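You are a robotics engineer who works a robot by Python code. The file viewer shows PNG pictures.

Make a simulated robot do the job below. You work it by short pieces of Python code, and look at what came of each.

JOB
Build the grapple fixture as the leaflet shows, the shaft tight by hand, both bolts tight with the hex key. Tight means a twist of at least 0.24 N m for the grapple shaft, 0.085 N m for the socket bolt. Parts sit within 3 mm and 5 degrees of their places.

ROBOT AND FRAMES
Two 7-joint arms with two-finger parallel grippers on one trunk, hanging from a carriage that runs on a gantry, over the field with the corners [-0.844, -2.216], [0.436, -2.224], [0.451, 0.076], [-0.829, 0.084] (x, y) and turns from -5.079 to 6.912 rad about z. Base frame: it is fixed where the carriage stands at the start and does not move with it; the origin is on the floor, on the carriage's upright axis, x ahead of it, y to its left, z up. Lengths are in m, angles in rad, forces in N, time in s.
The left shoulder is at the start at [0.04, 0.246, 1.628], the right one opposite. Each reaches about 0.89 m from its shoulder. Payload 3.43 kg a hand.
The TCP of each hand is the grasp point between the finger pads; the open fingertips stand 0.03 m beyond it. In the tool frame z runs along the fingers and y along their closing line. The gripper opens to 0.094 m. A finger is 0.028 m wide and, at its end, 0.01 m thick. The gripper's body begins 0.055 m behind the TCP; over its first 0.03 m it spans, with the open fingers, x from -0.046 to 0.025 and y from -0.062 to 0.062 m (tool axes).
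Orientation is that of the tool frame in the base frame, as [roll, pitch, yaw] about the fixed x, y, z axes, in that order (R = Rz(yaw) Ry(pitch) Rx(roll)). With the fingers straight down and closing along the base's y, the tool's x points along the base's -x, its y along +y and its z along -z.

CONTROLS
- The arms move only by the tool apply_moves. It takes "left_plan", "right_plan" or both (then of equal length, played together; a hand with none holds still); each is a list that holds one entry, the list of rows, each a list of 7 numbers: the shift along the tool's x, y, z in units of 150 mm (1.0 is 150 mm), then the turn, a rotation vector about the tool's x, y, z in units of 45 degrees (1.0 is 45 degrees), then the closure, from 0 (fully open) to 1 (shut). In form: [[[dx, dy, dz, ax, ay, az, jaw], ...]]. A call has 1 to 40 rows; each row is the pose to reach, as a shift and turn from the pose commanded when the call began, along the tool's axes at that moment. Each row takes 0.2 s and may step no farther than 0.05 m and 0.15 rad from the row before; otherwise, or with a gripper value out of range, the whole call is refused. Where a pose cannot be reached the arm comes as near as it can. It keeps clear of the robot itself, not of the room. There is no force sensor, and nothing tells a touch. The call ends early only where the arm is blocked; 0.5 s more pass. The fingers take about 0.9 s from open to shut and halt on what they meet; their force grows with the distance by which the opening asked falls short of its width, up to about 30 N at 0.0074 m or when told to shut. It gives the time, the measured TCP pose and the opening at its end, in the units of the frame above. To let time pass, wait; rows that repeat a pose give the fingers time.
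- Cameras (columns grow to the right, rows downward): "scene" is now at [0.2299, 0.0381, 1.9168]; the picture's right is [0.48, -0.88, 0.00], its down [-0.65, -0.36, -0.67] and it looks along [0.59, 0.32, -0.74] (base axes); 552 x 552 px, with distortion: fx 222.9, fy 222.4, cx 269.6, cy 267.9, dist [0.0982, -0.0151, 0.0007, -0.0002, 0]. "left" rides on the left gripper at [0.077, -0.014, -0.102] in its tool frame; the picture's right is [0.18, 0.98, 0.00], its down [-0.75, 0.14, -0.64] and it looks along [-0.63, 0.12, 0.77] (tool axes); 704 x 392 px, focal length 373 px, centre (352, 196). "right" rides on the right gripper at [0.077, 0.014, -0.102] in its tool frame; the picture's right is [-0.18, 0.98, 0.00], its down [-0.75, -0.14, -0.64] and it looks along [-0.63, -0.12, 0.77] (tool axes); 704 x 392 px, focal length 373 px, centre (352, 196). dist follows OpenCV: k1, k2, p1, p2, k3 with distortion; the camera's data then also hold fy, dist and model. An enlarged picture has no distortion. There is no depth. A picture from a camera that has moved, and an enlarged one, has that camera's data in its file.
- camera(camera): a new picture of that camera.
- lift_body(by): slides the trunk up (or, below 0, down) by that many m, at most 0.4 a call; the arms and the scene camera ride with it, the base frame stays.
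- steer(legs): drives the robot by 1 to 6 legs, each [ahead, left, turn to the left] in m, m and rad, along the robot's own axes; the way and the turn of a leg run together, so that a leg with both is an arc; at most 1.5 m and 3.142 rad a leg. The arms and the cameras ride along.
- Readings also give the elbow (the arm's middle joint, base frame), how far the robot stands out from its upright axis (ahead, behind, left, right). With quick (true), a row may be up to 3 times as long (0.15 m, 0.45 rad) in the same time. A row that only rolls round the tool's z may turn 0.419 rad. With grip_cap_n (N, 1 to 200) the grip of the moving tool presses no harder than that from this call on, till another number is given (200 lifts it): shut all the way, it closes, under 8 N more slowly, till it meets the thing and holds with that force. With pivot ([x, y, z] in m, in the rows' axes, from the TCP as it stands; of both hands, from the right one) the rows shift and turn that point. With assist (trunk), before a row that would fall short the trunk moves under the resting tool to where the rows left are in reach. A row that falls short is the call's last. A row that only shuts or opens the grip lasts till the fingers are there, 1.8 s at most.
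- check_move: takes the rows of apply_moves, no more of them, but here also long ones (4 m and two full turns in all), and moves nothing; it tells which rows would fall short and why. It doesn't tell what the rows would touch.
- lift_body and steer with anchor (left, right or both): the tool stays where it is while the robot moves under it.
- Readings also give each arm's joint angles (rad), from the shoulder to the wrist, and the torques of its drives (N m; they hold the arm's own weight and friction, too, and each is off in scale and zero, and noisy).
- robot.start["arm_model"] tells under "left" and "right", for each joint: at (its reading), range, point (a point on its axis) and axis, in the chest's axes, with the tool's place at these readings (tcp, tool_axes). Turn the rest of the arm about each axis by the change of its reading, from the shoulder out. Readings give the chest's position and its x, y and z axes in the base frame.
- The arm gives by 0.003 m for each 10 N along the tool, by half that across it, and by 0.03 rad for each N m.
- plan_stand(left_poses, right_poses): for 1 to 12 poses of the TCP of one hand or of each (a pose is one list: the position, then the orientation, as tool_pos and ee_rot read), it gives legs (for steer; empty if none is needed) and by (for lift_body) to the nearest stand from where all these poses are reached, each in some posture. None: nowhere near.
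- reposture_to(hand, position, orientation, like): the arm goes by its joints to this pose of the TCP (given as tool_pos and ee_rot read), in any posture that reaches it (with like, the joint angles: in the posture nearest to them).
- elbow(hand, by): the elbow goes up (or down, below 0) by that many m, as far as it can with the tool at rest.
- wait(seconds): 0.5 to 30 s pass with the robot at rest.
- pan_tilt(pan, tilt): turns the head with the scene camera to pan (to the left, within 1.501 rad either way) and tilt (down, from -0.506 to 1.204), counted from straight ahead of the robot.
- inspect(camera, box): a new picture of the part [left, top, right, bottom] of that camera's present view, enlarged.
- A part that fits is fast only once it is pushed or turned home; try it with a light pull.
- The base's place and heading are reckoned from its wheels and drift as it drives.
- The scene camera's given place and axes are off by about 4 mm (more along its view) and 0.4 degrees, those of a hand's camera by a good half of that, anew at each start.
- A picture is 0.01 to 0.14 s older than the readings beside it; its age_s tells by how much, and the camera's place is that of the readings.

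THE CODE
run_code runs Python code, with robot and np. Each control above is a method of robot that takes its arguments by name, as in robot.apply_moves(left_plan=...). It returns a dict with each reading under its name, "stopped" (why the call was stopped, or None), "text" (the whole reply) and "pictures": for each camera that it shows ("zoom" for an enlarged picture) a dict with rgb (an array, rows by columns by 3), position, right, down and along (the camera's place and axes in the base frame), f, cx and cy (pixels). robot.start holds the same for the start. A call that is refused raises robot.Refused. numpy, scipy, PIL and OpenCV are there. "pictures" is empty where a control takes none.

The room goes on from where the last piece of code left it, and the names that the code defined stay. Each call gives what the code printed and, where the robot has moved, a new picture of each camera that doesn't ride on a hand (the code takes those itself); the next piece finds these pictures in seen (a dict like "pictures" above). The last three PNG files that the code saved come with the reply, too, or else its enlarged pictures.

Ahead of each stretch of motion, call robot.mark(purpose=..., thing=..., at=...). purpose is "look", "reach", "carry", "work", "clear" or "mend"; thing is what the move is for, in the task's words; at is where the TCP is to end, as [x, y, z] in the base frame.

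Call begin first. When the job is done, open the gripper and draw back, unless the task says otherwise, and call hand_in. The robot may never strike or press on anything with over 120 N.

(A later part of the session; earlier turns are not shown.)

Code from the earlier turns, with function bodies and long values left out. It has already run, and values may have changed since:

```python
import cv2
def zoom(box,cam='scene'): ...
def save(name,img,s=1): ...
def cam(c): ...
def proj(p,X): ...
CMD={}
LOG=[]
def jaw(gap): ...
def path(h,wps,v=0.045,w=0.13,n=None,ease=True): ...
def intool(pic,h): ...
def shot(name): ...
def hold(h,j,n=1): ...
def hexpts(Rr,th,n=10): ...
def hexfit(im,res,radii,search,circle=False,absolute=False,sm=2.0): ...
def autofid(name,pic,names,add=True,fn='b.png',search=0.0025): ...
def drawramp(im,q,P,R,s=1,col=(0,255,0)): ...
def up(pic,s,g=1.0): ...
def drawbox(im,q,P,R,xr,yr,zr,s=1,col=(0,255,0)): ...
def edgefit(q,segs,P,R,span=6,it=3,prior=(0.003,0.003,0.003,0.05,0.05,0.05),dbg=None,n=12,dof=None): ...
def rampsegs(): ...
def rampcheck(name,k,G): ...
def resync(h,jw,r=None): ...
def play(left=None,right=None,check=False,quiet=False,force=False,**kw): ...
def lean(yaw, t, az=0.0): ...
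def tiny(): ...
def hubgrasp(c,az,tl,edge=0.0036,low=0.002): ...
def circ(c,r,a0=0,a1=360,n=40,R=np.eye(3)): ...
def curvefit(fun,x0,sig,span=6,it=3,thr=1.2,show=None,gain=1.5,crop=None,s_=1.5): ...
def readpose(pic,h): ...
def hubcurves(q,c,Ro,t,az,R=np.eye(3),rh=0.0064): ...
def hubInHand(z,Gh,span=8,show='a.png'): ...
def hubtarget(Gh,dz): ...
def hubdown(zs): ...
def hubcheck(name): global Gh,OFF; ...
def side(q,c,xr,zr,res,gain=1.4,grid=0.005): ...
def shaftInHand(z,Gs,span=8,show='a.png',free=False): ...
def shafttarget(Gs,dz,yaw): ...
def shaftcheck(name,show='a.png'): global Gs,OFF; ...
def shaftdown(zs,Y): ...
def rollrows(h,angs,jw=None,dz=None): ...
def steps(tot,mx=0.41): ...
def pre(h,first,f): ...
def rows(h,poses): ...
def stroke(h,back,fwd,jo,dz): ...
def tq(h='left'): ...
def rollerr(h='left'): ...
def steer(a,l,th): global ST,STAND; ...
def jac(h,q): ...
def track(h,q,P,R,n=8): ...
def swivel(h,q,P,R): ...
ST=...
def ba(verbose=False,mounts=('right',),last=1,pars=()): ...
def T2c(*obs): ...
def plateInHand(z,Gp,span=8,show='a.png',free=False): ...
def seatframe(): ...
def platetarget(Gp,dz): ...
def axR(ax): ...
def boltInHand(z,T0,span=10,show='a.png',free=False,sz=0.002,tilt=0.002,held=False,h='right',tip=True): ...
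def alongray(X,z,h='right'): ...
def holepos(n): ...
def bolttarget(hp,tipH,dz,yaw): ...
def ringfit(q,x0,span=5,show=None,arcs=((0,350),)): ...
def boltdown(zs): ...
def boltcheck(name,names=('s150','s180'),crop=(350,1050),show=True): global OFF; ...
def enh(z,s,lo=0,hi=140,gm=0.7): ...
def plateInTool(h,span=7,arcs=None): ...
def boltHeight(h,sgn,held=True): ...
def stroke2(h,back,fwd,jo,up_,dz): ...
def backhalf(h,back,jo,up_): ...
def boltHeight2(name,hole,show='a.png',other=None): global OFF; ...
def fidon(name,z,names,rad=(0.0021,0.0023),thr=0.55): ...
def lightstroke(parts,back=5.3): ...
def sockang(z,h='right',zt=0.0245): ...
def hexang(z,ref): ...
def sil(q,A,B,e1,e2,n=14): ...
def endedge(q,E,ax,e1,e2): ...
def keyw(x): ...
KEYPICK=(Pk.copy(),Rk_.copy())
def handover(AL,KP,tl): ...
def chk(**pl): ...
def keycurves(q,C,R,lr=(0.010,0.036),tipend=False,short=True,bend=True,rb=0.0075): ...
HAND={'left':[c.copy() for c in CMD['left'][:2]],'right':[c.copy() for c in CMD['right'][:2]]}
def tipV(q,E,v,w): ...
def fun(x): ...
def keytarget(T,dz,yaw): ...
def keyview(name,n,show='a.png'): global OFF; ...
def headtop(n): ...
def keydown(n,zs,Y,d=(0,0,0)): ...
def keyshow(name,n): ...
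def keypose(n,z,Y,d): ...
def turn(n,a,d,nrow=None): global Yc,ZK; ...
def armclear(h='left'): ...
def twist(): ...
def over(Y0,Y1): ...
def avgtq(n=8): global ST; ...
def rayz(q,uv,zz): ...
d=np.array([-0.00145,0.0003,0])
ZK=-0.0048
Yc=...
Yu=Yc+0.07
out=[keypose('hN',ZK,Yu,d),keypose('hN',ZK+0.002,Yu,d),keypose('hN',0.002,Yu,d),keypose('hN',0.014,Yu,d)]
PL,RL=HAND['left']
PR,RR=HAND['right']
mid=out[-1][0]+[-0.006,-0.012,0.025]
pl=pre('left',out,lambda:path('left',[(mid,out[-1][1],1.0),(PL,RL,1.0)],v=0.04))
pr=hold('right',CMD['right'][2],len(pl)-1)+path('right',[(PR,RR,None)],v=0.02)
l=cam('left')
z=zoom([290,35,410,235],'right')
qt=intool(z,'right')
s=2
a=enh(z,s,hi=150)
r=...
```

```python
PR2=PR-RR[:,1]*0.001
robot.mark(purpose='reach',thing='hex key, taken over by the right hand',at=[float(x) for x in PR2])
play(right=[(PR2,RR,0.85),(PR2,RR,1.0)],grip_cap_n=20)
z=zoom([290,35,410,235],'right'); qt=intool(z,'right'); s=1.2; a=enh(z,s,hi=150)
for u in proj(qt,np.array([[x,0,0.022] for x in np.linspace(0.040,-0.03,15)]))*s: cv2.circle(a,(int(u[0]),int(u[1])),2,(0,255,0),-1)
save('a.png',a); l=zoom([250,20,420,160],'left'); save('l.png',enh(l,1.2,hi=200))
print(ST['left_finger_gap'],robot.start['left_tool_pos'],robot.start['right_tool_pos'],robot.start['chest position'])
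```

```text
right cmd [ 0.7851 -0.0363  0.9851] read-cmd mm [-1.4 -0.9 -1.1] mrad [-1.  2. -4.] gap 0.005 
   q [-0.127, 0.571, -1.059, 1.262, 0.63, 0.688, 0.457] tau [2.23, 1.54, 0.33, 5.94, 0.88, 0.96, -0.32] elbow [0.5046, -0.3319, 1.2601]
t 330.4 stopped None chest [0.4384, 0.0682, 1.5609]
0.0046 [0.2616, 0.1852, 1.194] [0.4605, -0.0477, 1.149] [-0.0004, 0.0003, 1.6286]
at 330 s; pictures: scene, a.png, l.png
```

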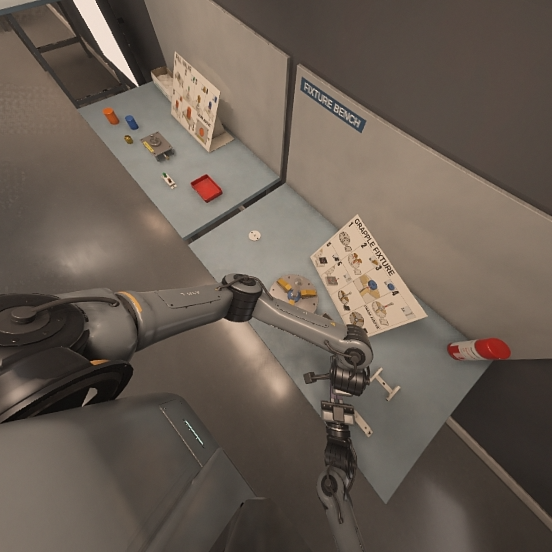

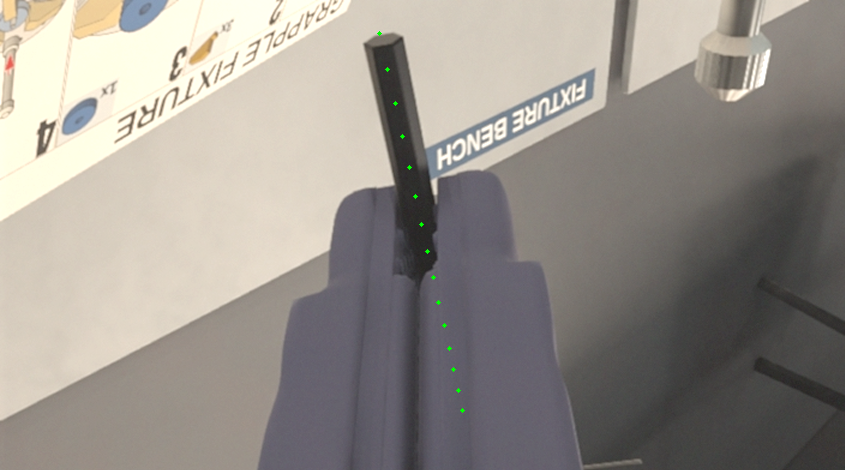

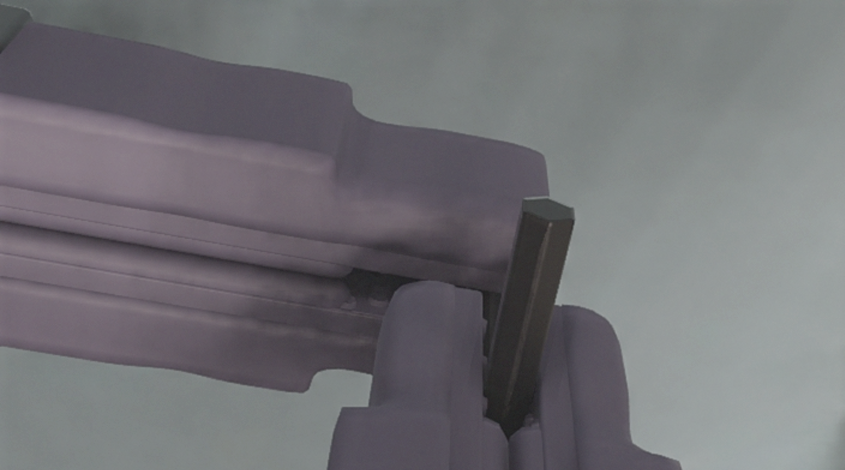

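```python
jo=jaw(0.024)
up1=[(PL,RL,jo),(PL-RL[:,2]*0.012,RL,jo),(PL-RL[:,2]*0.034,RL,jo)]
LPARK=np.array([0.70,0.33,1.125])
pl=pre('left',up1,lambda:path('left',[(PL-RL[:,2]*0.055+[-0.005,0.012,0],RL,jo),([0.735,0.15,1.12],lean(-0.6,0.12,-0.6),0.3),(LPARK,lean(-0.45,0.1,-0.3),0.0)],v=0.042))
PK,RK=KEYPICK
pr=hold('right',1.0,6)+path('right',[([0.83,-0.08,0.985],lean(0.0,0.95,0.55),1.0),([0.885,-0.13,0.975],lean(-0.9,0.35,0.3),1.0),(PK+[0,0,0.055],RK,1.0),(PK+[0,0,0.014],RK,1.0)])
print(len(pl),len(pr),chk(left=pl,right=pr))
for i in range(3,len(pr),2):
    a=pl[min(i,len(pl)-1)]; b=pr[i]
    A=[a[0]+a[1]@np.array(v) for v in ([0,0,0.03],[0,0.06,-0.06],[0,-0.06,-0.06],[0.09,0,-0.1],[0,0,-0.2])]
    B=[b[0]+b[1]@np.array(v) for v in ([0,0,0.03],[-0.055,0,0.022],[0,0.06,-0.06],[0,-0.06,-0.06],[0.09,0,-0.1],[0,0,-0.2])]
    print(i,round(min(np.linalg.norm(x-y) for x in A for y in B),3),'cam',B[4].round(3),'tcp',b[0].round(3))
tiny()
```

```text
13 30 every row is in reach
3 0.034 cam [ 0.724 -0.116  0.896] tcp [ 0.785 -0.036  0.985]
5 0.104 cam [ 0.724 -0.116  0.896] tcp [ 0.785 -0.036  0.985]
7 0.207 cam [ 0.711 -0.116  0.906] tcp [ 0.793 -0.045  0.985]
9 0.293 cam [ 0.699 -0.113  0.925] tcp [ 0.805 -0.056  0.985]
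11 0.354 cam [ 0.694 -0.11   0.95 ] tcp [ 0.816 -0.067  0.985]
13 0.373 cam [ 0.697 -0.106  0.977] tcp [ 0.829 -0.079  0.985]
15 0.384 cam [ 0.708 -0.094  1.   ] tcp [ 0.841 -0.091  0.984]
17 0.4 cam [ 0.727 -0.083  1.021] tcp [ 0.855 -0.103  0.982]
19 0.39 cam [ 0.756 -0.074  1.04 ] tcp [ 0.868 -0.116  0.979]
21 0.39 cam [ 0.792 -0.069  1.056] tcp [ 0.883 -0.128  0.976]
23 0.402 cam [ 0.836 -0.066  1.062] tcp [ 0.9   -0.142  0.971]
25 0.428 cam [ 0.885 -0.069  1.059] tcp [ 0.92  -0.155  0.962]
27 0.458 cam [ 0.928 -0.073  1.044] tcp [ 0.93  -0.163  0.944]
29 0.472 cam [ 0.931 -0.073  1.001] tcp [ 0.93  -0.163  0.901]
at 330 s; pictures: scene, t.png
```

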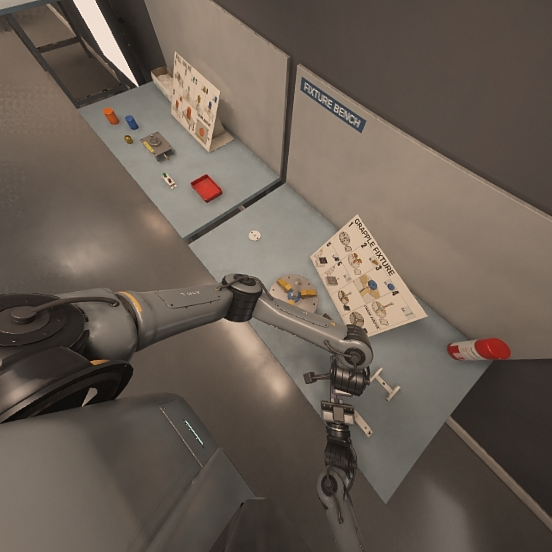

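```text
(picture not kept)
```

```python
robot.mark(purpose='clear',thing='hex key, let go by the left hand',at=[float(x) for x in PL])
play(left=pl[:1]); print(ST['right_finger_gap'])
assert ST['left_finger_gap']>0.018 and ST['right_finger_gap']>0.004
robot.mark(purpose='carry',thing='hex key to its rest',at=[float(x) for x in PK])
play(left=pl[1:],right=pr[2:])
r=shot('R28'); save('r.png',up(r,1.5)); l=shot('L58'); save('l.png',up(l,1.5))
```

```text
left cmd [ 0.7944 -0.015   1.0466] read-cmd mm [-1.2  1.3  2.1] mrad [-5. -5. -3.] gap 0.0245 
   q [0.73, -0.052, -1.349, 1.307, -1.304, -0.913, 1.721] tau [15.88, -8.24, 6.35, 5.98, 0.14, -0.04, 0.05] elbow [0.6812, 0.2984, 1.3133]
t 331.2 stopped None chest [0.4384, 0.0682, 1.5609]
0.0047
left cmd [0.7   0.33  1.125] read-cmd mm [-0.7  1.5 -1.2] mrad [-5. -0.  4.] gap 0.0943 
   q [1.333, 0.974, -1.998, 2.281, -1.068, -0.569, 2.19] tau [13.12, 2.46, 6.39, 3.57, 0.1, -0.07, 0.01] elbow [0.6235, 0.6045, 1.498]
right cmd [ 0.9305 -0.1627  0.9008] read-cmd mm [-1.1 -0.3  0.8] mrad [ 1. -2.  5.] gap 0.0047 
   q [0.22, 0.211, -0.091, 1.026, -0.607, -1.161, 2.306] tau [12.63, 1.83, 1.11, 8.4, -0.02, 0.01, -0.07] elbow [0.6193, -0.2263, 1.2416]
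t 337.4 stopped None chest [0.4384, 0.0682, 1.5607]
at 337 s; pictures: scene, r.png, l.png
```

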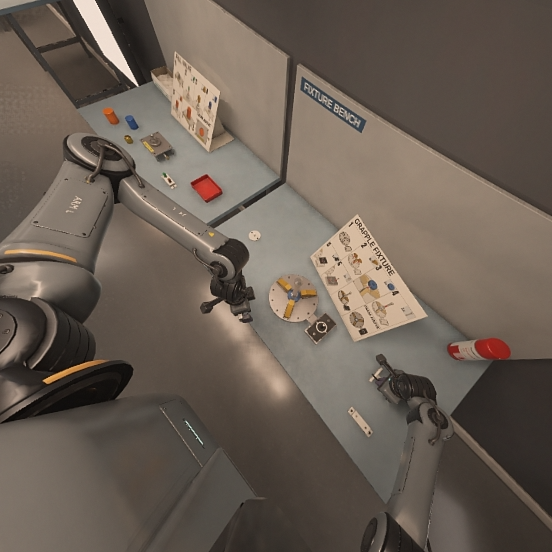

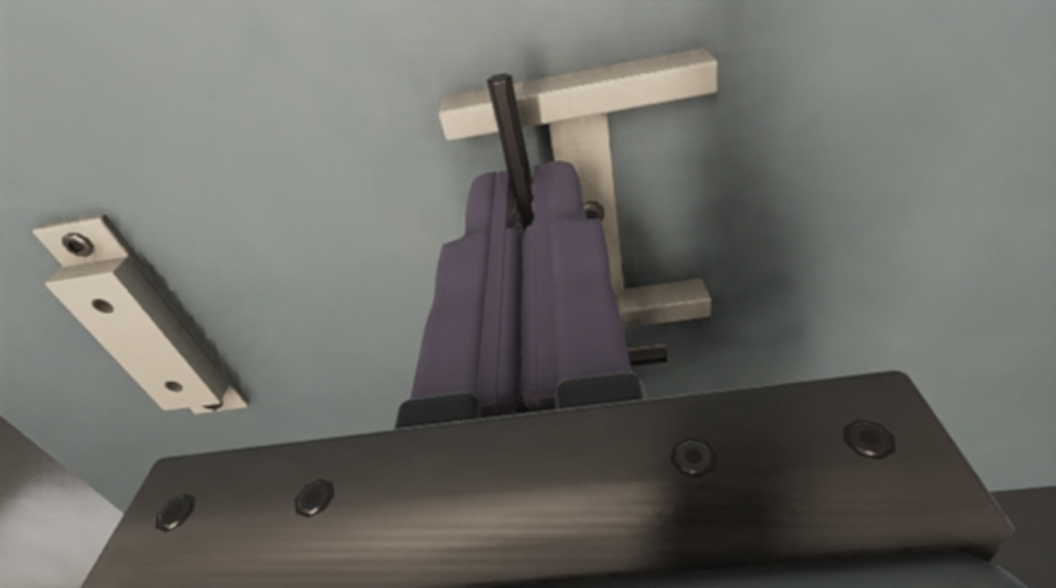

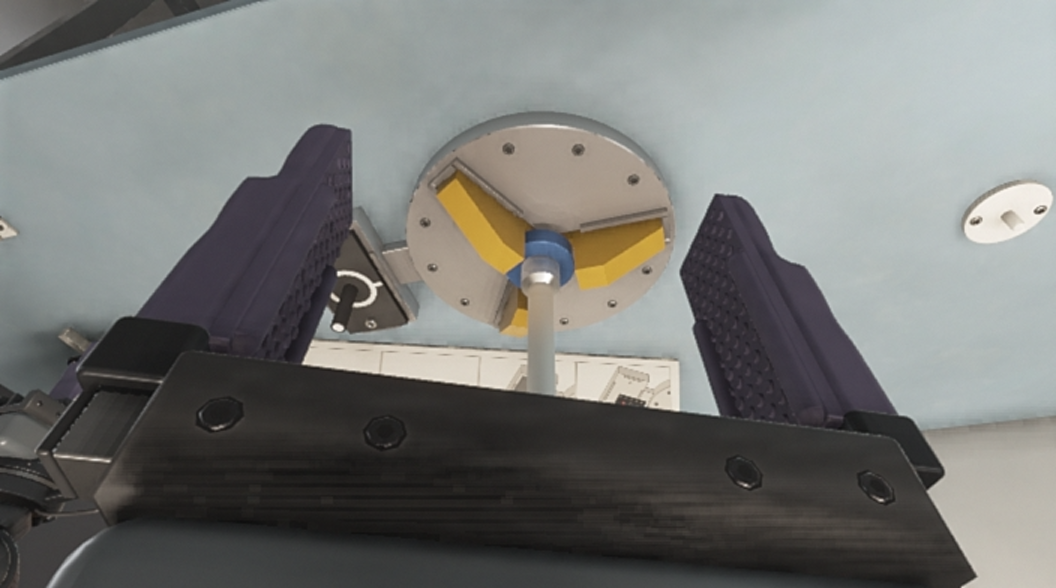

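```python
play(right=[(PK+[0,0,0.006],RK,1.0),(PK+[0,0,0.0012],RK,1.0),(PK,RK,1.0)])
z=zoom([270,10,490,260],'right'); save('a.png',enh(z,1.5,hi=200))
robot.mark(purpose='clear',thing='hex key, let go on its rest',at=[float(x) for x in PK])
play(right=[(PK,RK,jaw(0.018))])
z=zoom([270,10,490,260],'right'); save('b.png',enh(z,1.5,hi=200))
```

```text
right cmd [ 0.9305 -0.1627  0.8868] read-cmd mm [-1.7 -0.7  1.7] mrad [-1. -1.  5.] gap 0.0047 
   q [0.239, 0.213, -0.122, 0.963, -0.565, -1.114, 2.281] tau [12.85, 1.45, 1.55, 6.86, 0.07, 0.19, -0.14] elbow [0.6217, -0.2275, 1.2472]
t 338.2 stopped None chest [0.4384, 0.0681, 1.5608]
right cmd [ 0.9305 -0.1627  0.8868] read-cmd mm [-1.8  0.1  0.7] mrad [ 1. -2. -3.] gap 0.0177 
   q [0.239, 0.211, -0.122, 0.958, -0.56, -1.112, 2.283] tau [13.19, 1.4, 1.32, 8.03, -0.04, -0.03, -0.07] elbow [0.6223, -0.2252, 1.2445]
t 339.0 stopped None chest [0.4385, 0.0682, 1.5607]
at 339 s; pictures: scene, a.png, b.png
```

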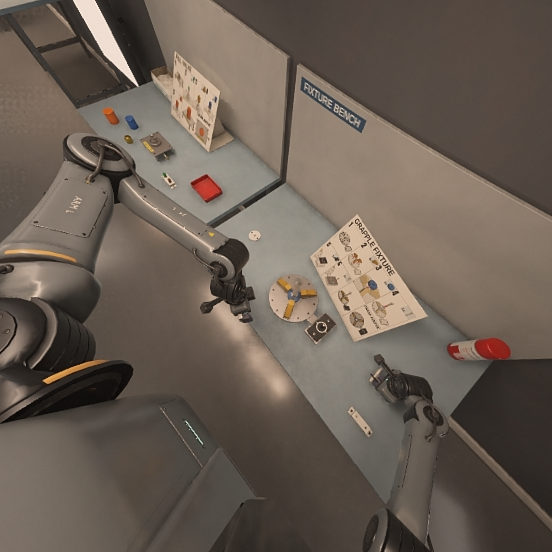

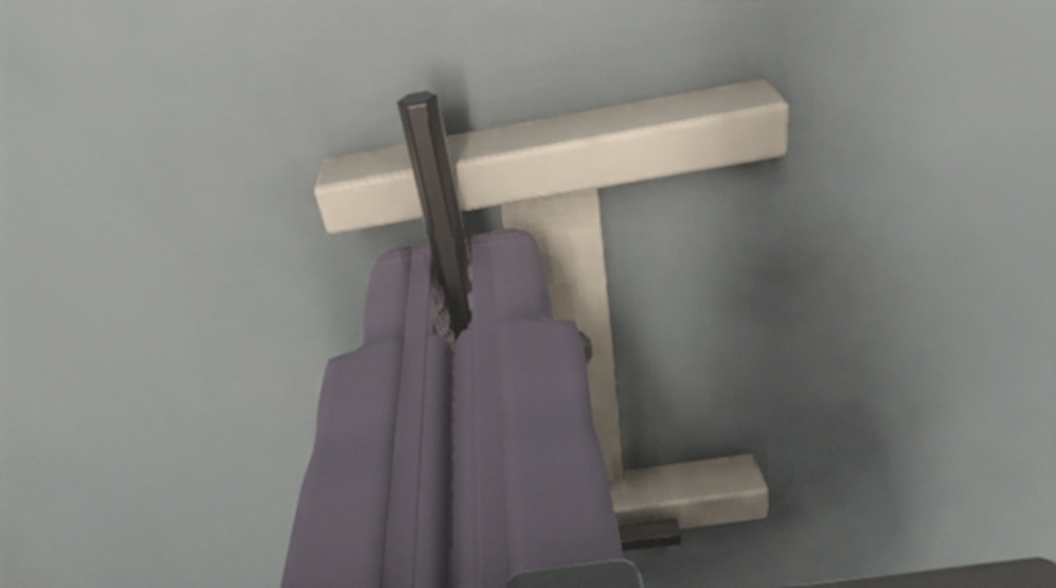

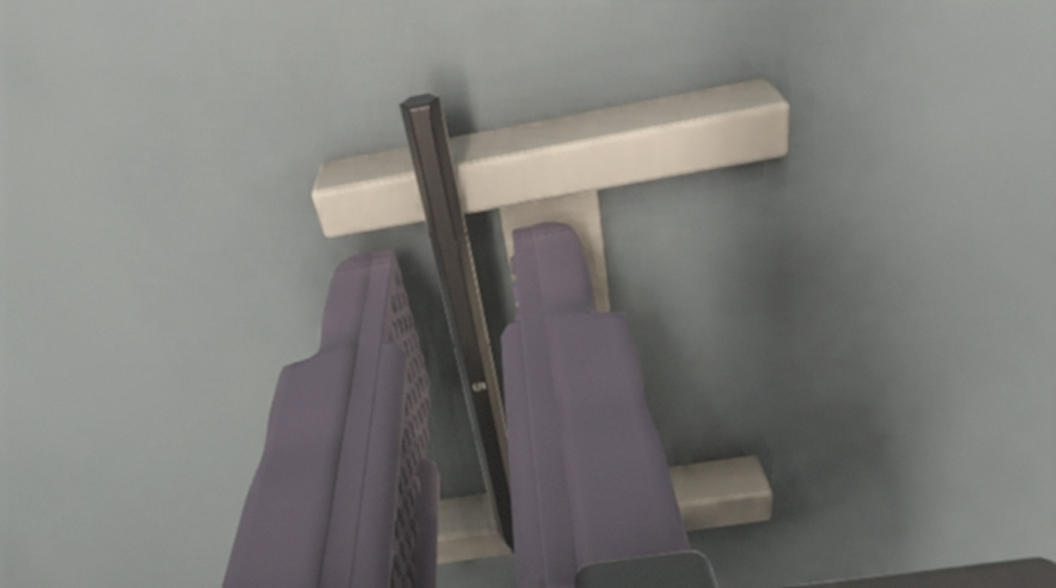

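```python
RP=np.array([0.82,-0.23,1.05])
pr=path('right',[(PK+[0,0,0.04],RK,jaw(0.018)),(PK+[-0.03,-0.02,0.11],RK,0.4),(RP,RK,0.0)],v=0.04)
robot.mark(purpose='clear',thing='hex key on its rest',at=[float(x) for x in RP])
play(right=pr)
r=cam('right'); save('r.png',up(r,1.5))
z=zoom([235,205,440,445],'scene'); save('a.png',enh(z,2,hi=230,gm=0.9))
z=zoom([262,265,347,350],'scene'); save('b.png',enh(z,1.8,hi=230,gm=0.9))
```

```text
right cmd [ 0.82 -0.23  1.05] read-cmd mm [-1.8 -0.1 -0.2] mrad [-4. -1. -5.] gap 0.0942 
   q [-0.185, -0.127, 0.408, 1.923, -0.304, -1.71, 1.58] tau [5.87, -0.05, -1.6, 8.65, -0.07, -0.17, -0.08] elbow [0.4687, -0.1439, 1.2251]
t 341.8 stopped None chest [0.4384, 0.0682, 1.5611]
at 342 s; pictures: scene, r.png, a.png, b.png
```

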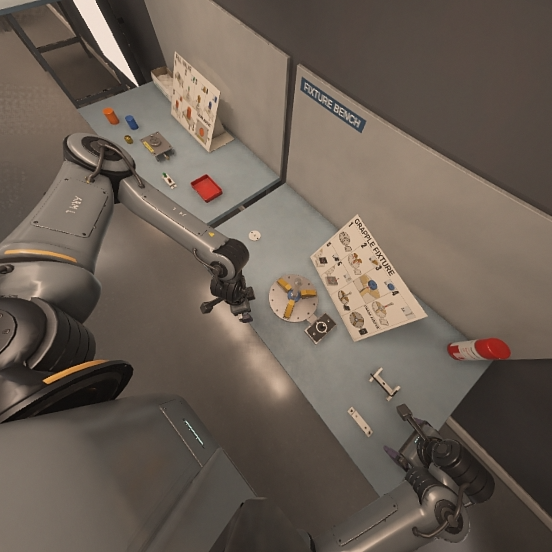

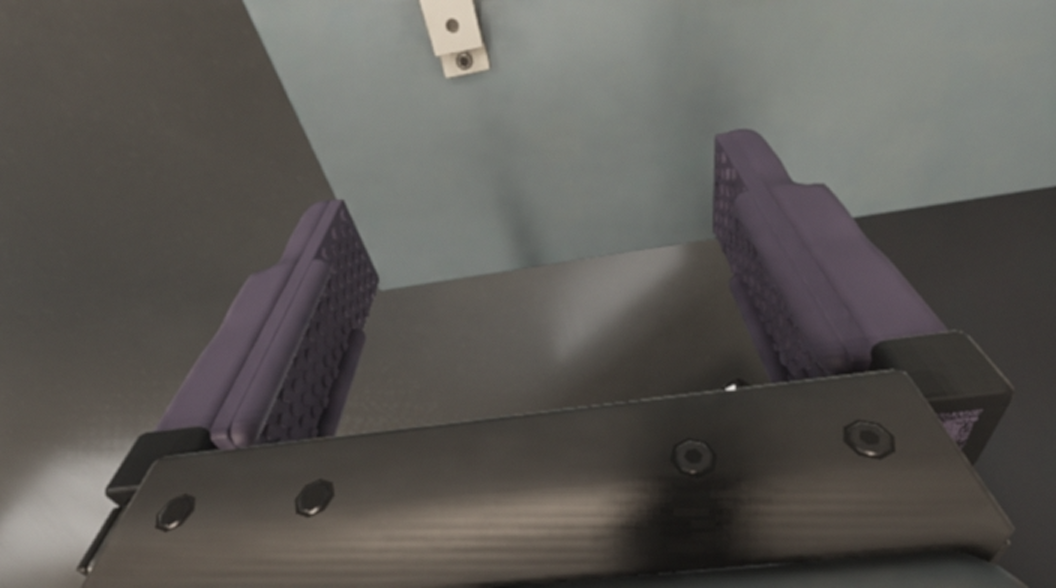

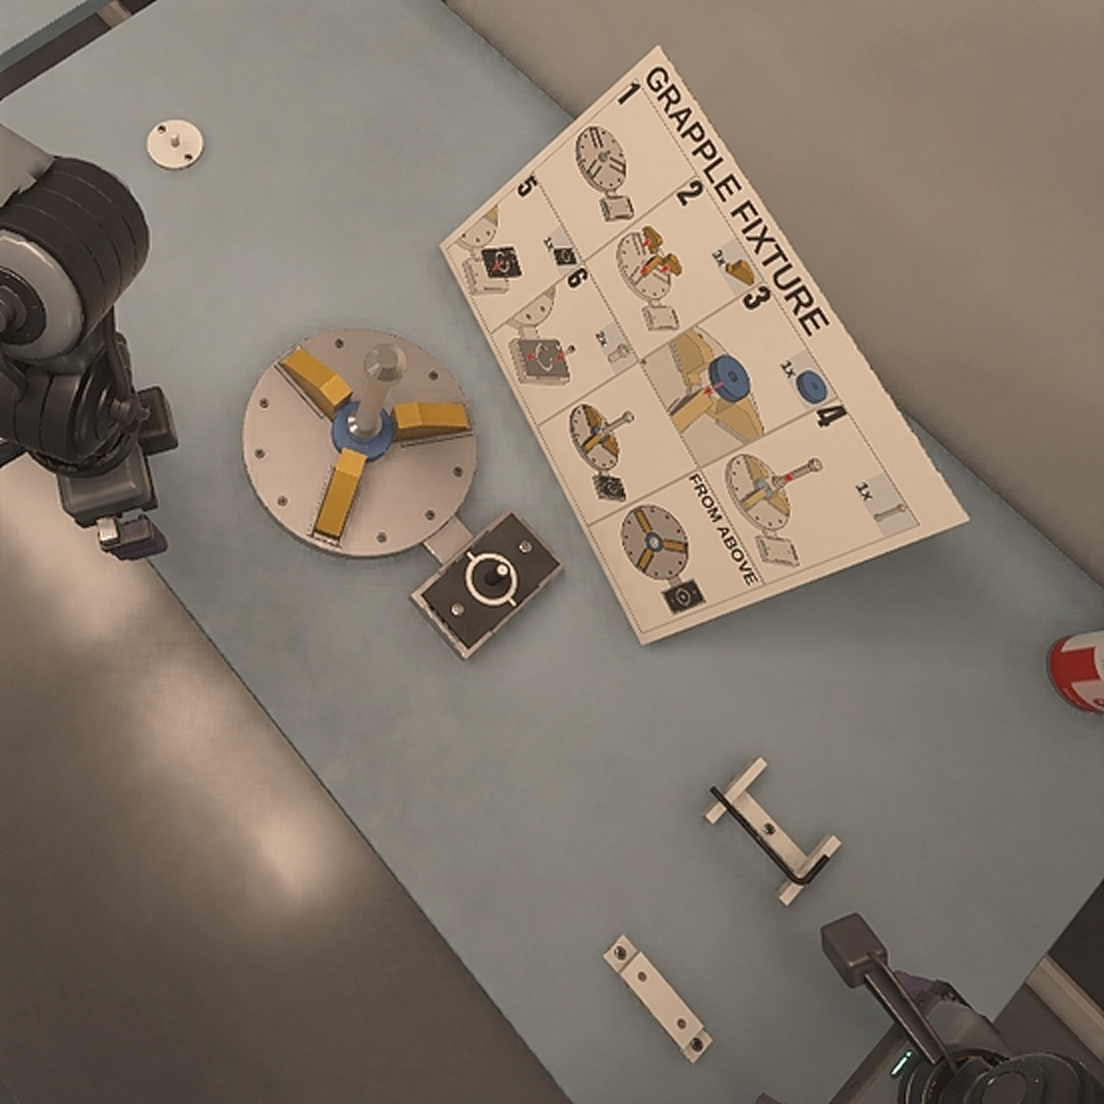

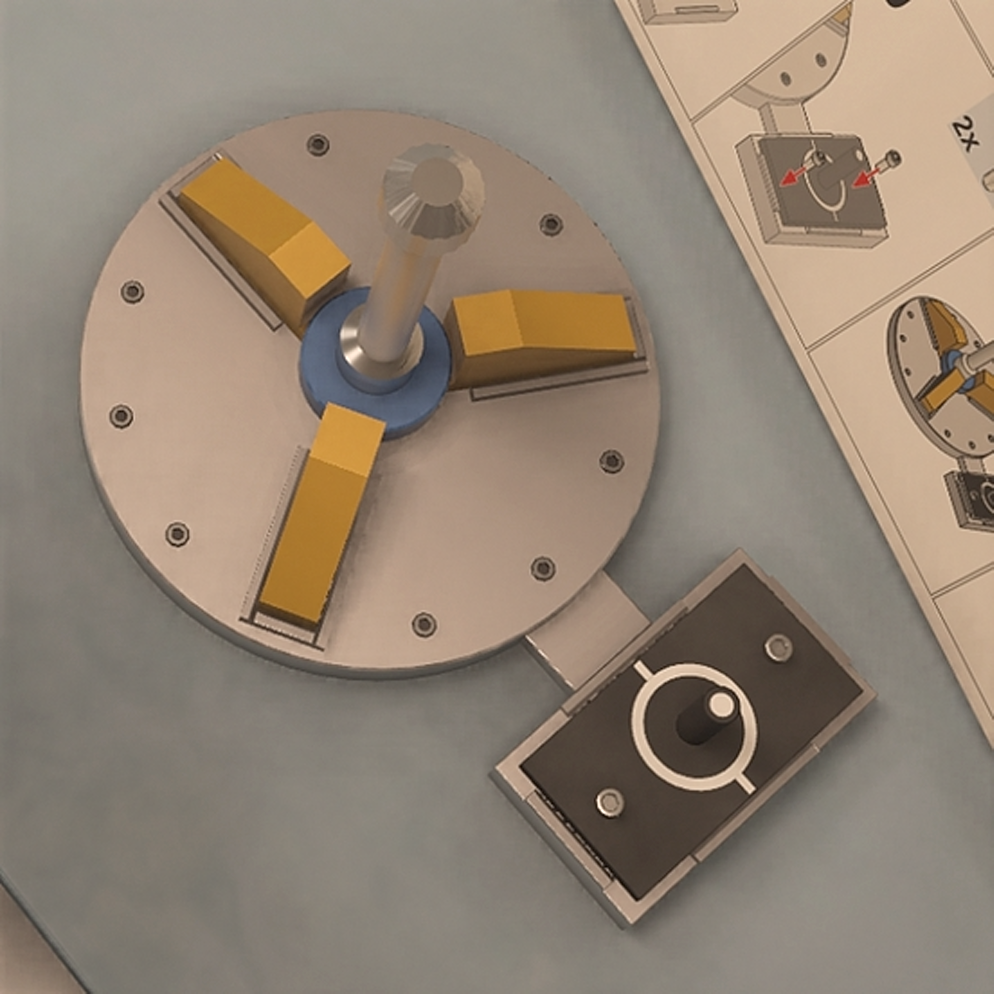

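```python
z=zoom([270,85,460,235],'left'); save('a.png',enh(z,1.8,hi=230,gm=0.9))
z=zoom([335,285,395,345],'scene'); save('b.png',enh(z,1.6,hi=230,gm=0.9))
print(ST['left_finger_gap'],ST['right_finger_gap'],ST['left_tool_pos'],ST['right_tool_pos'])
save('c.png',up(robot.start['pictures']['scene'],1.5))
```

```text
0.0943 0.0942 [0.6994, 0.3316, 1.1238] [0.8182, -0.2301, 1.0498]
at 342 s; pictures: a.png, b.png, c.png
```

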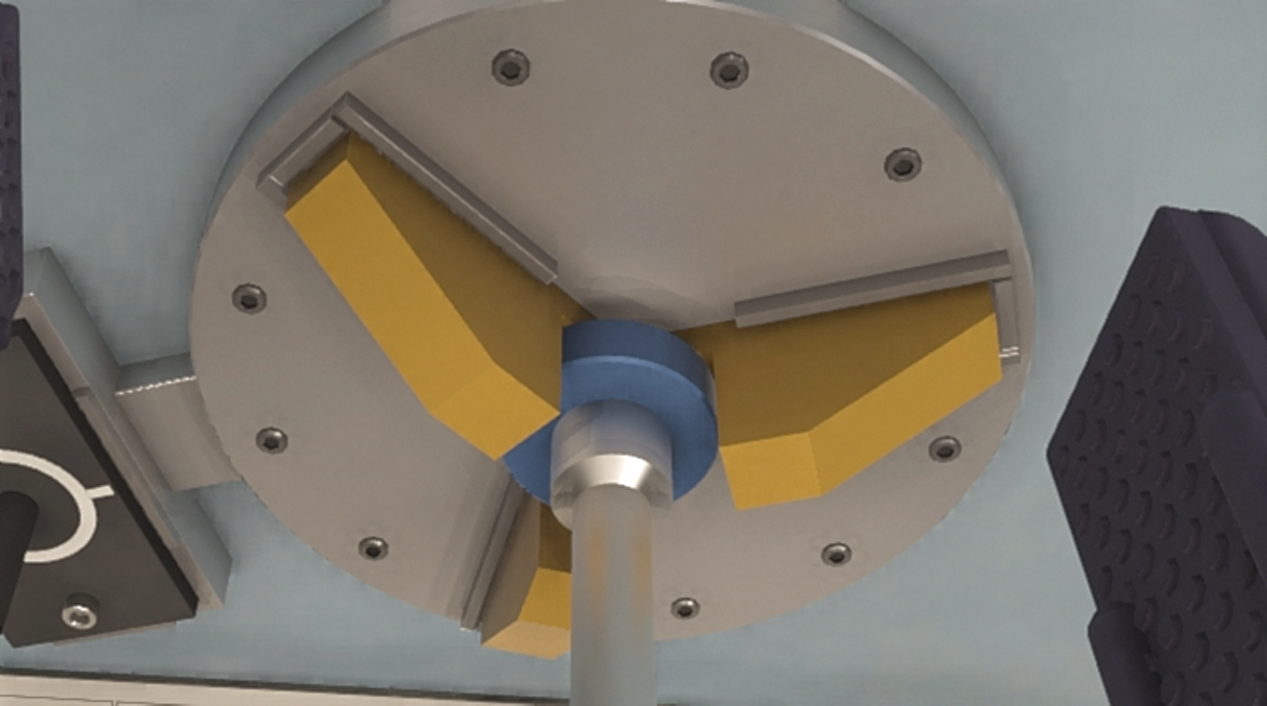

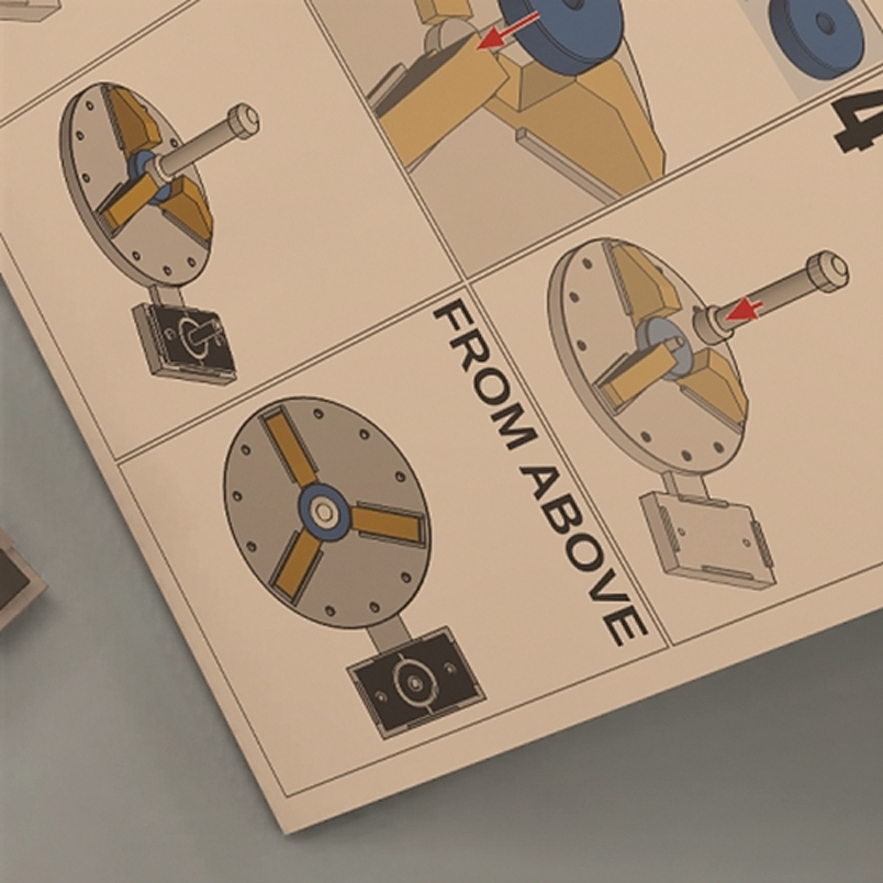

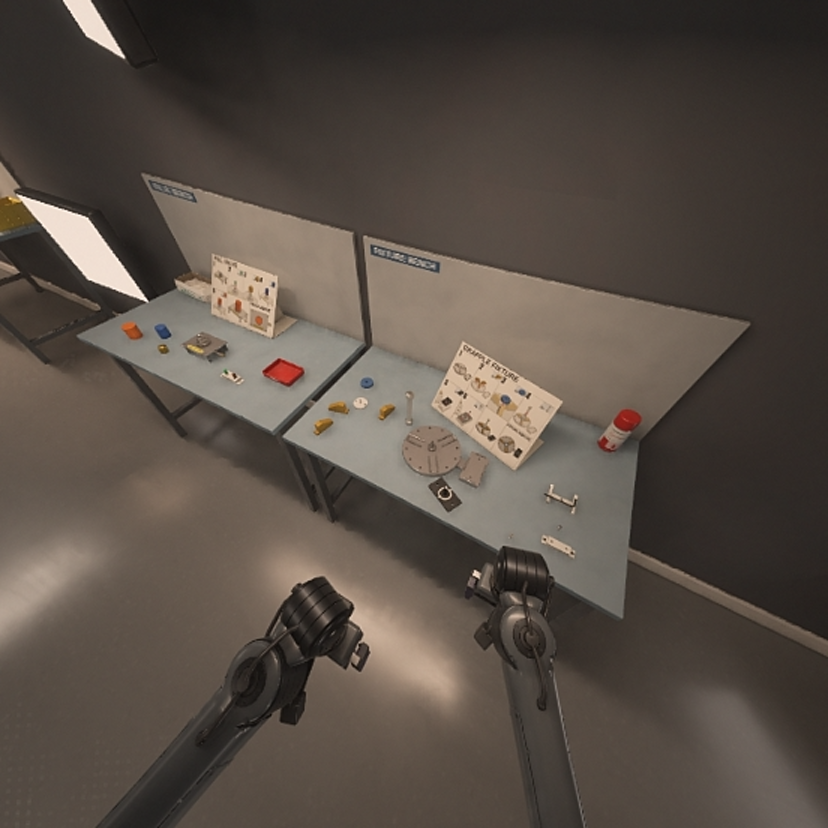

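Request:
hand_in()

```text
Handed in.
```

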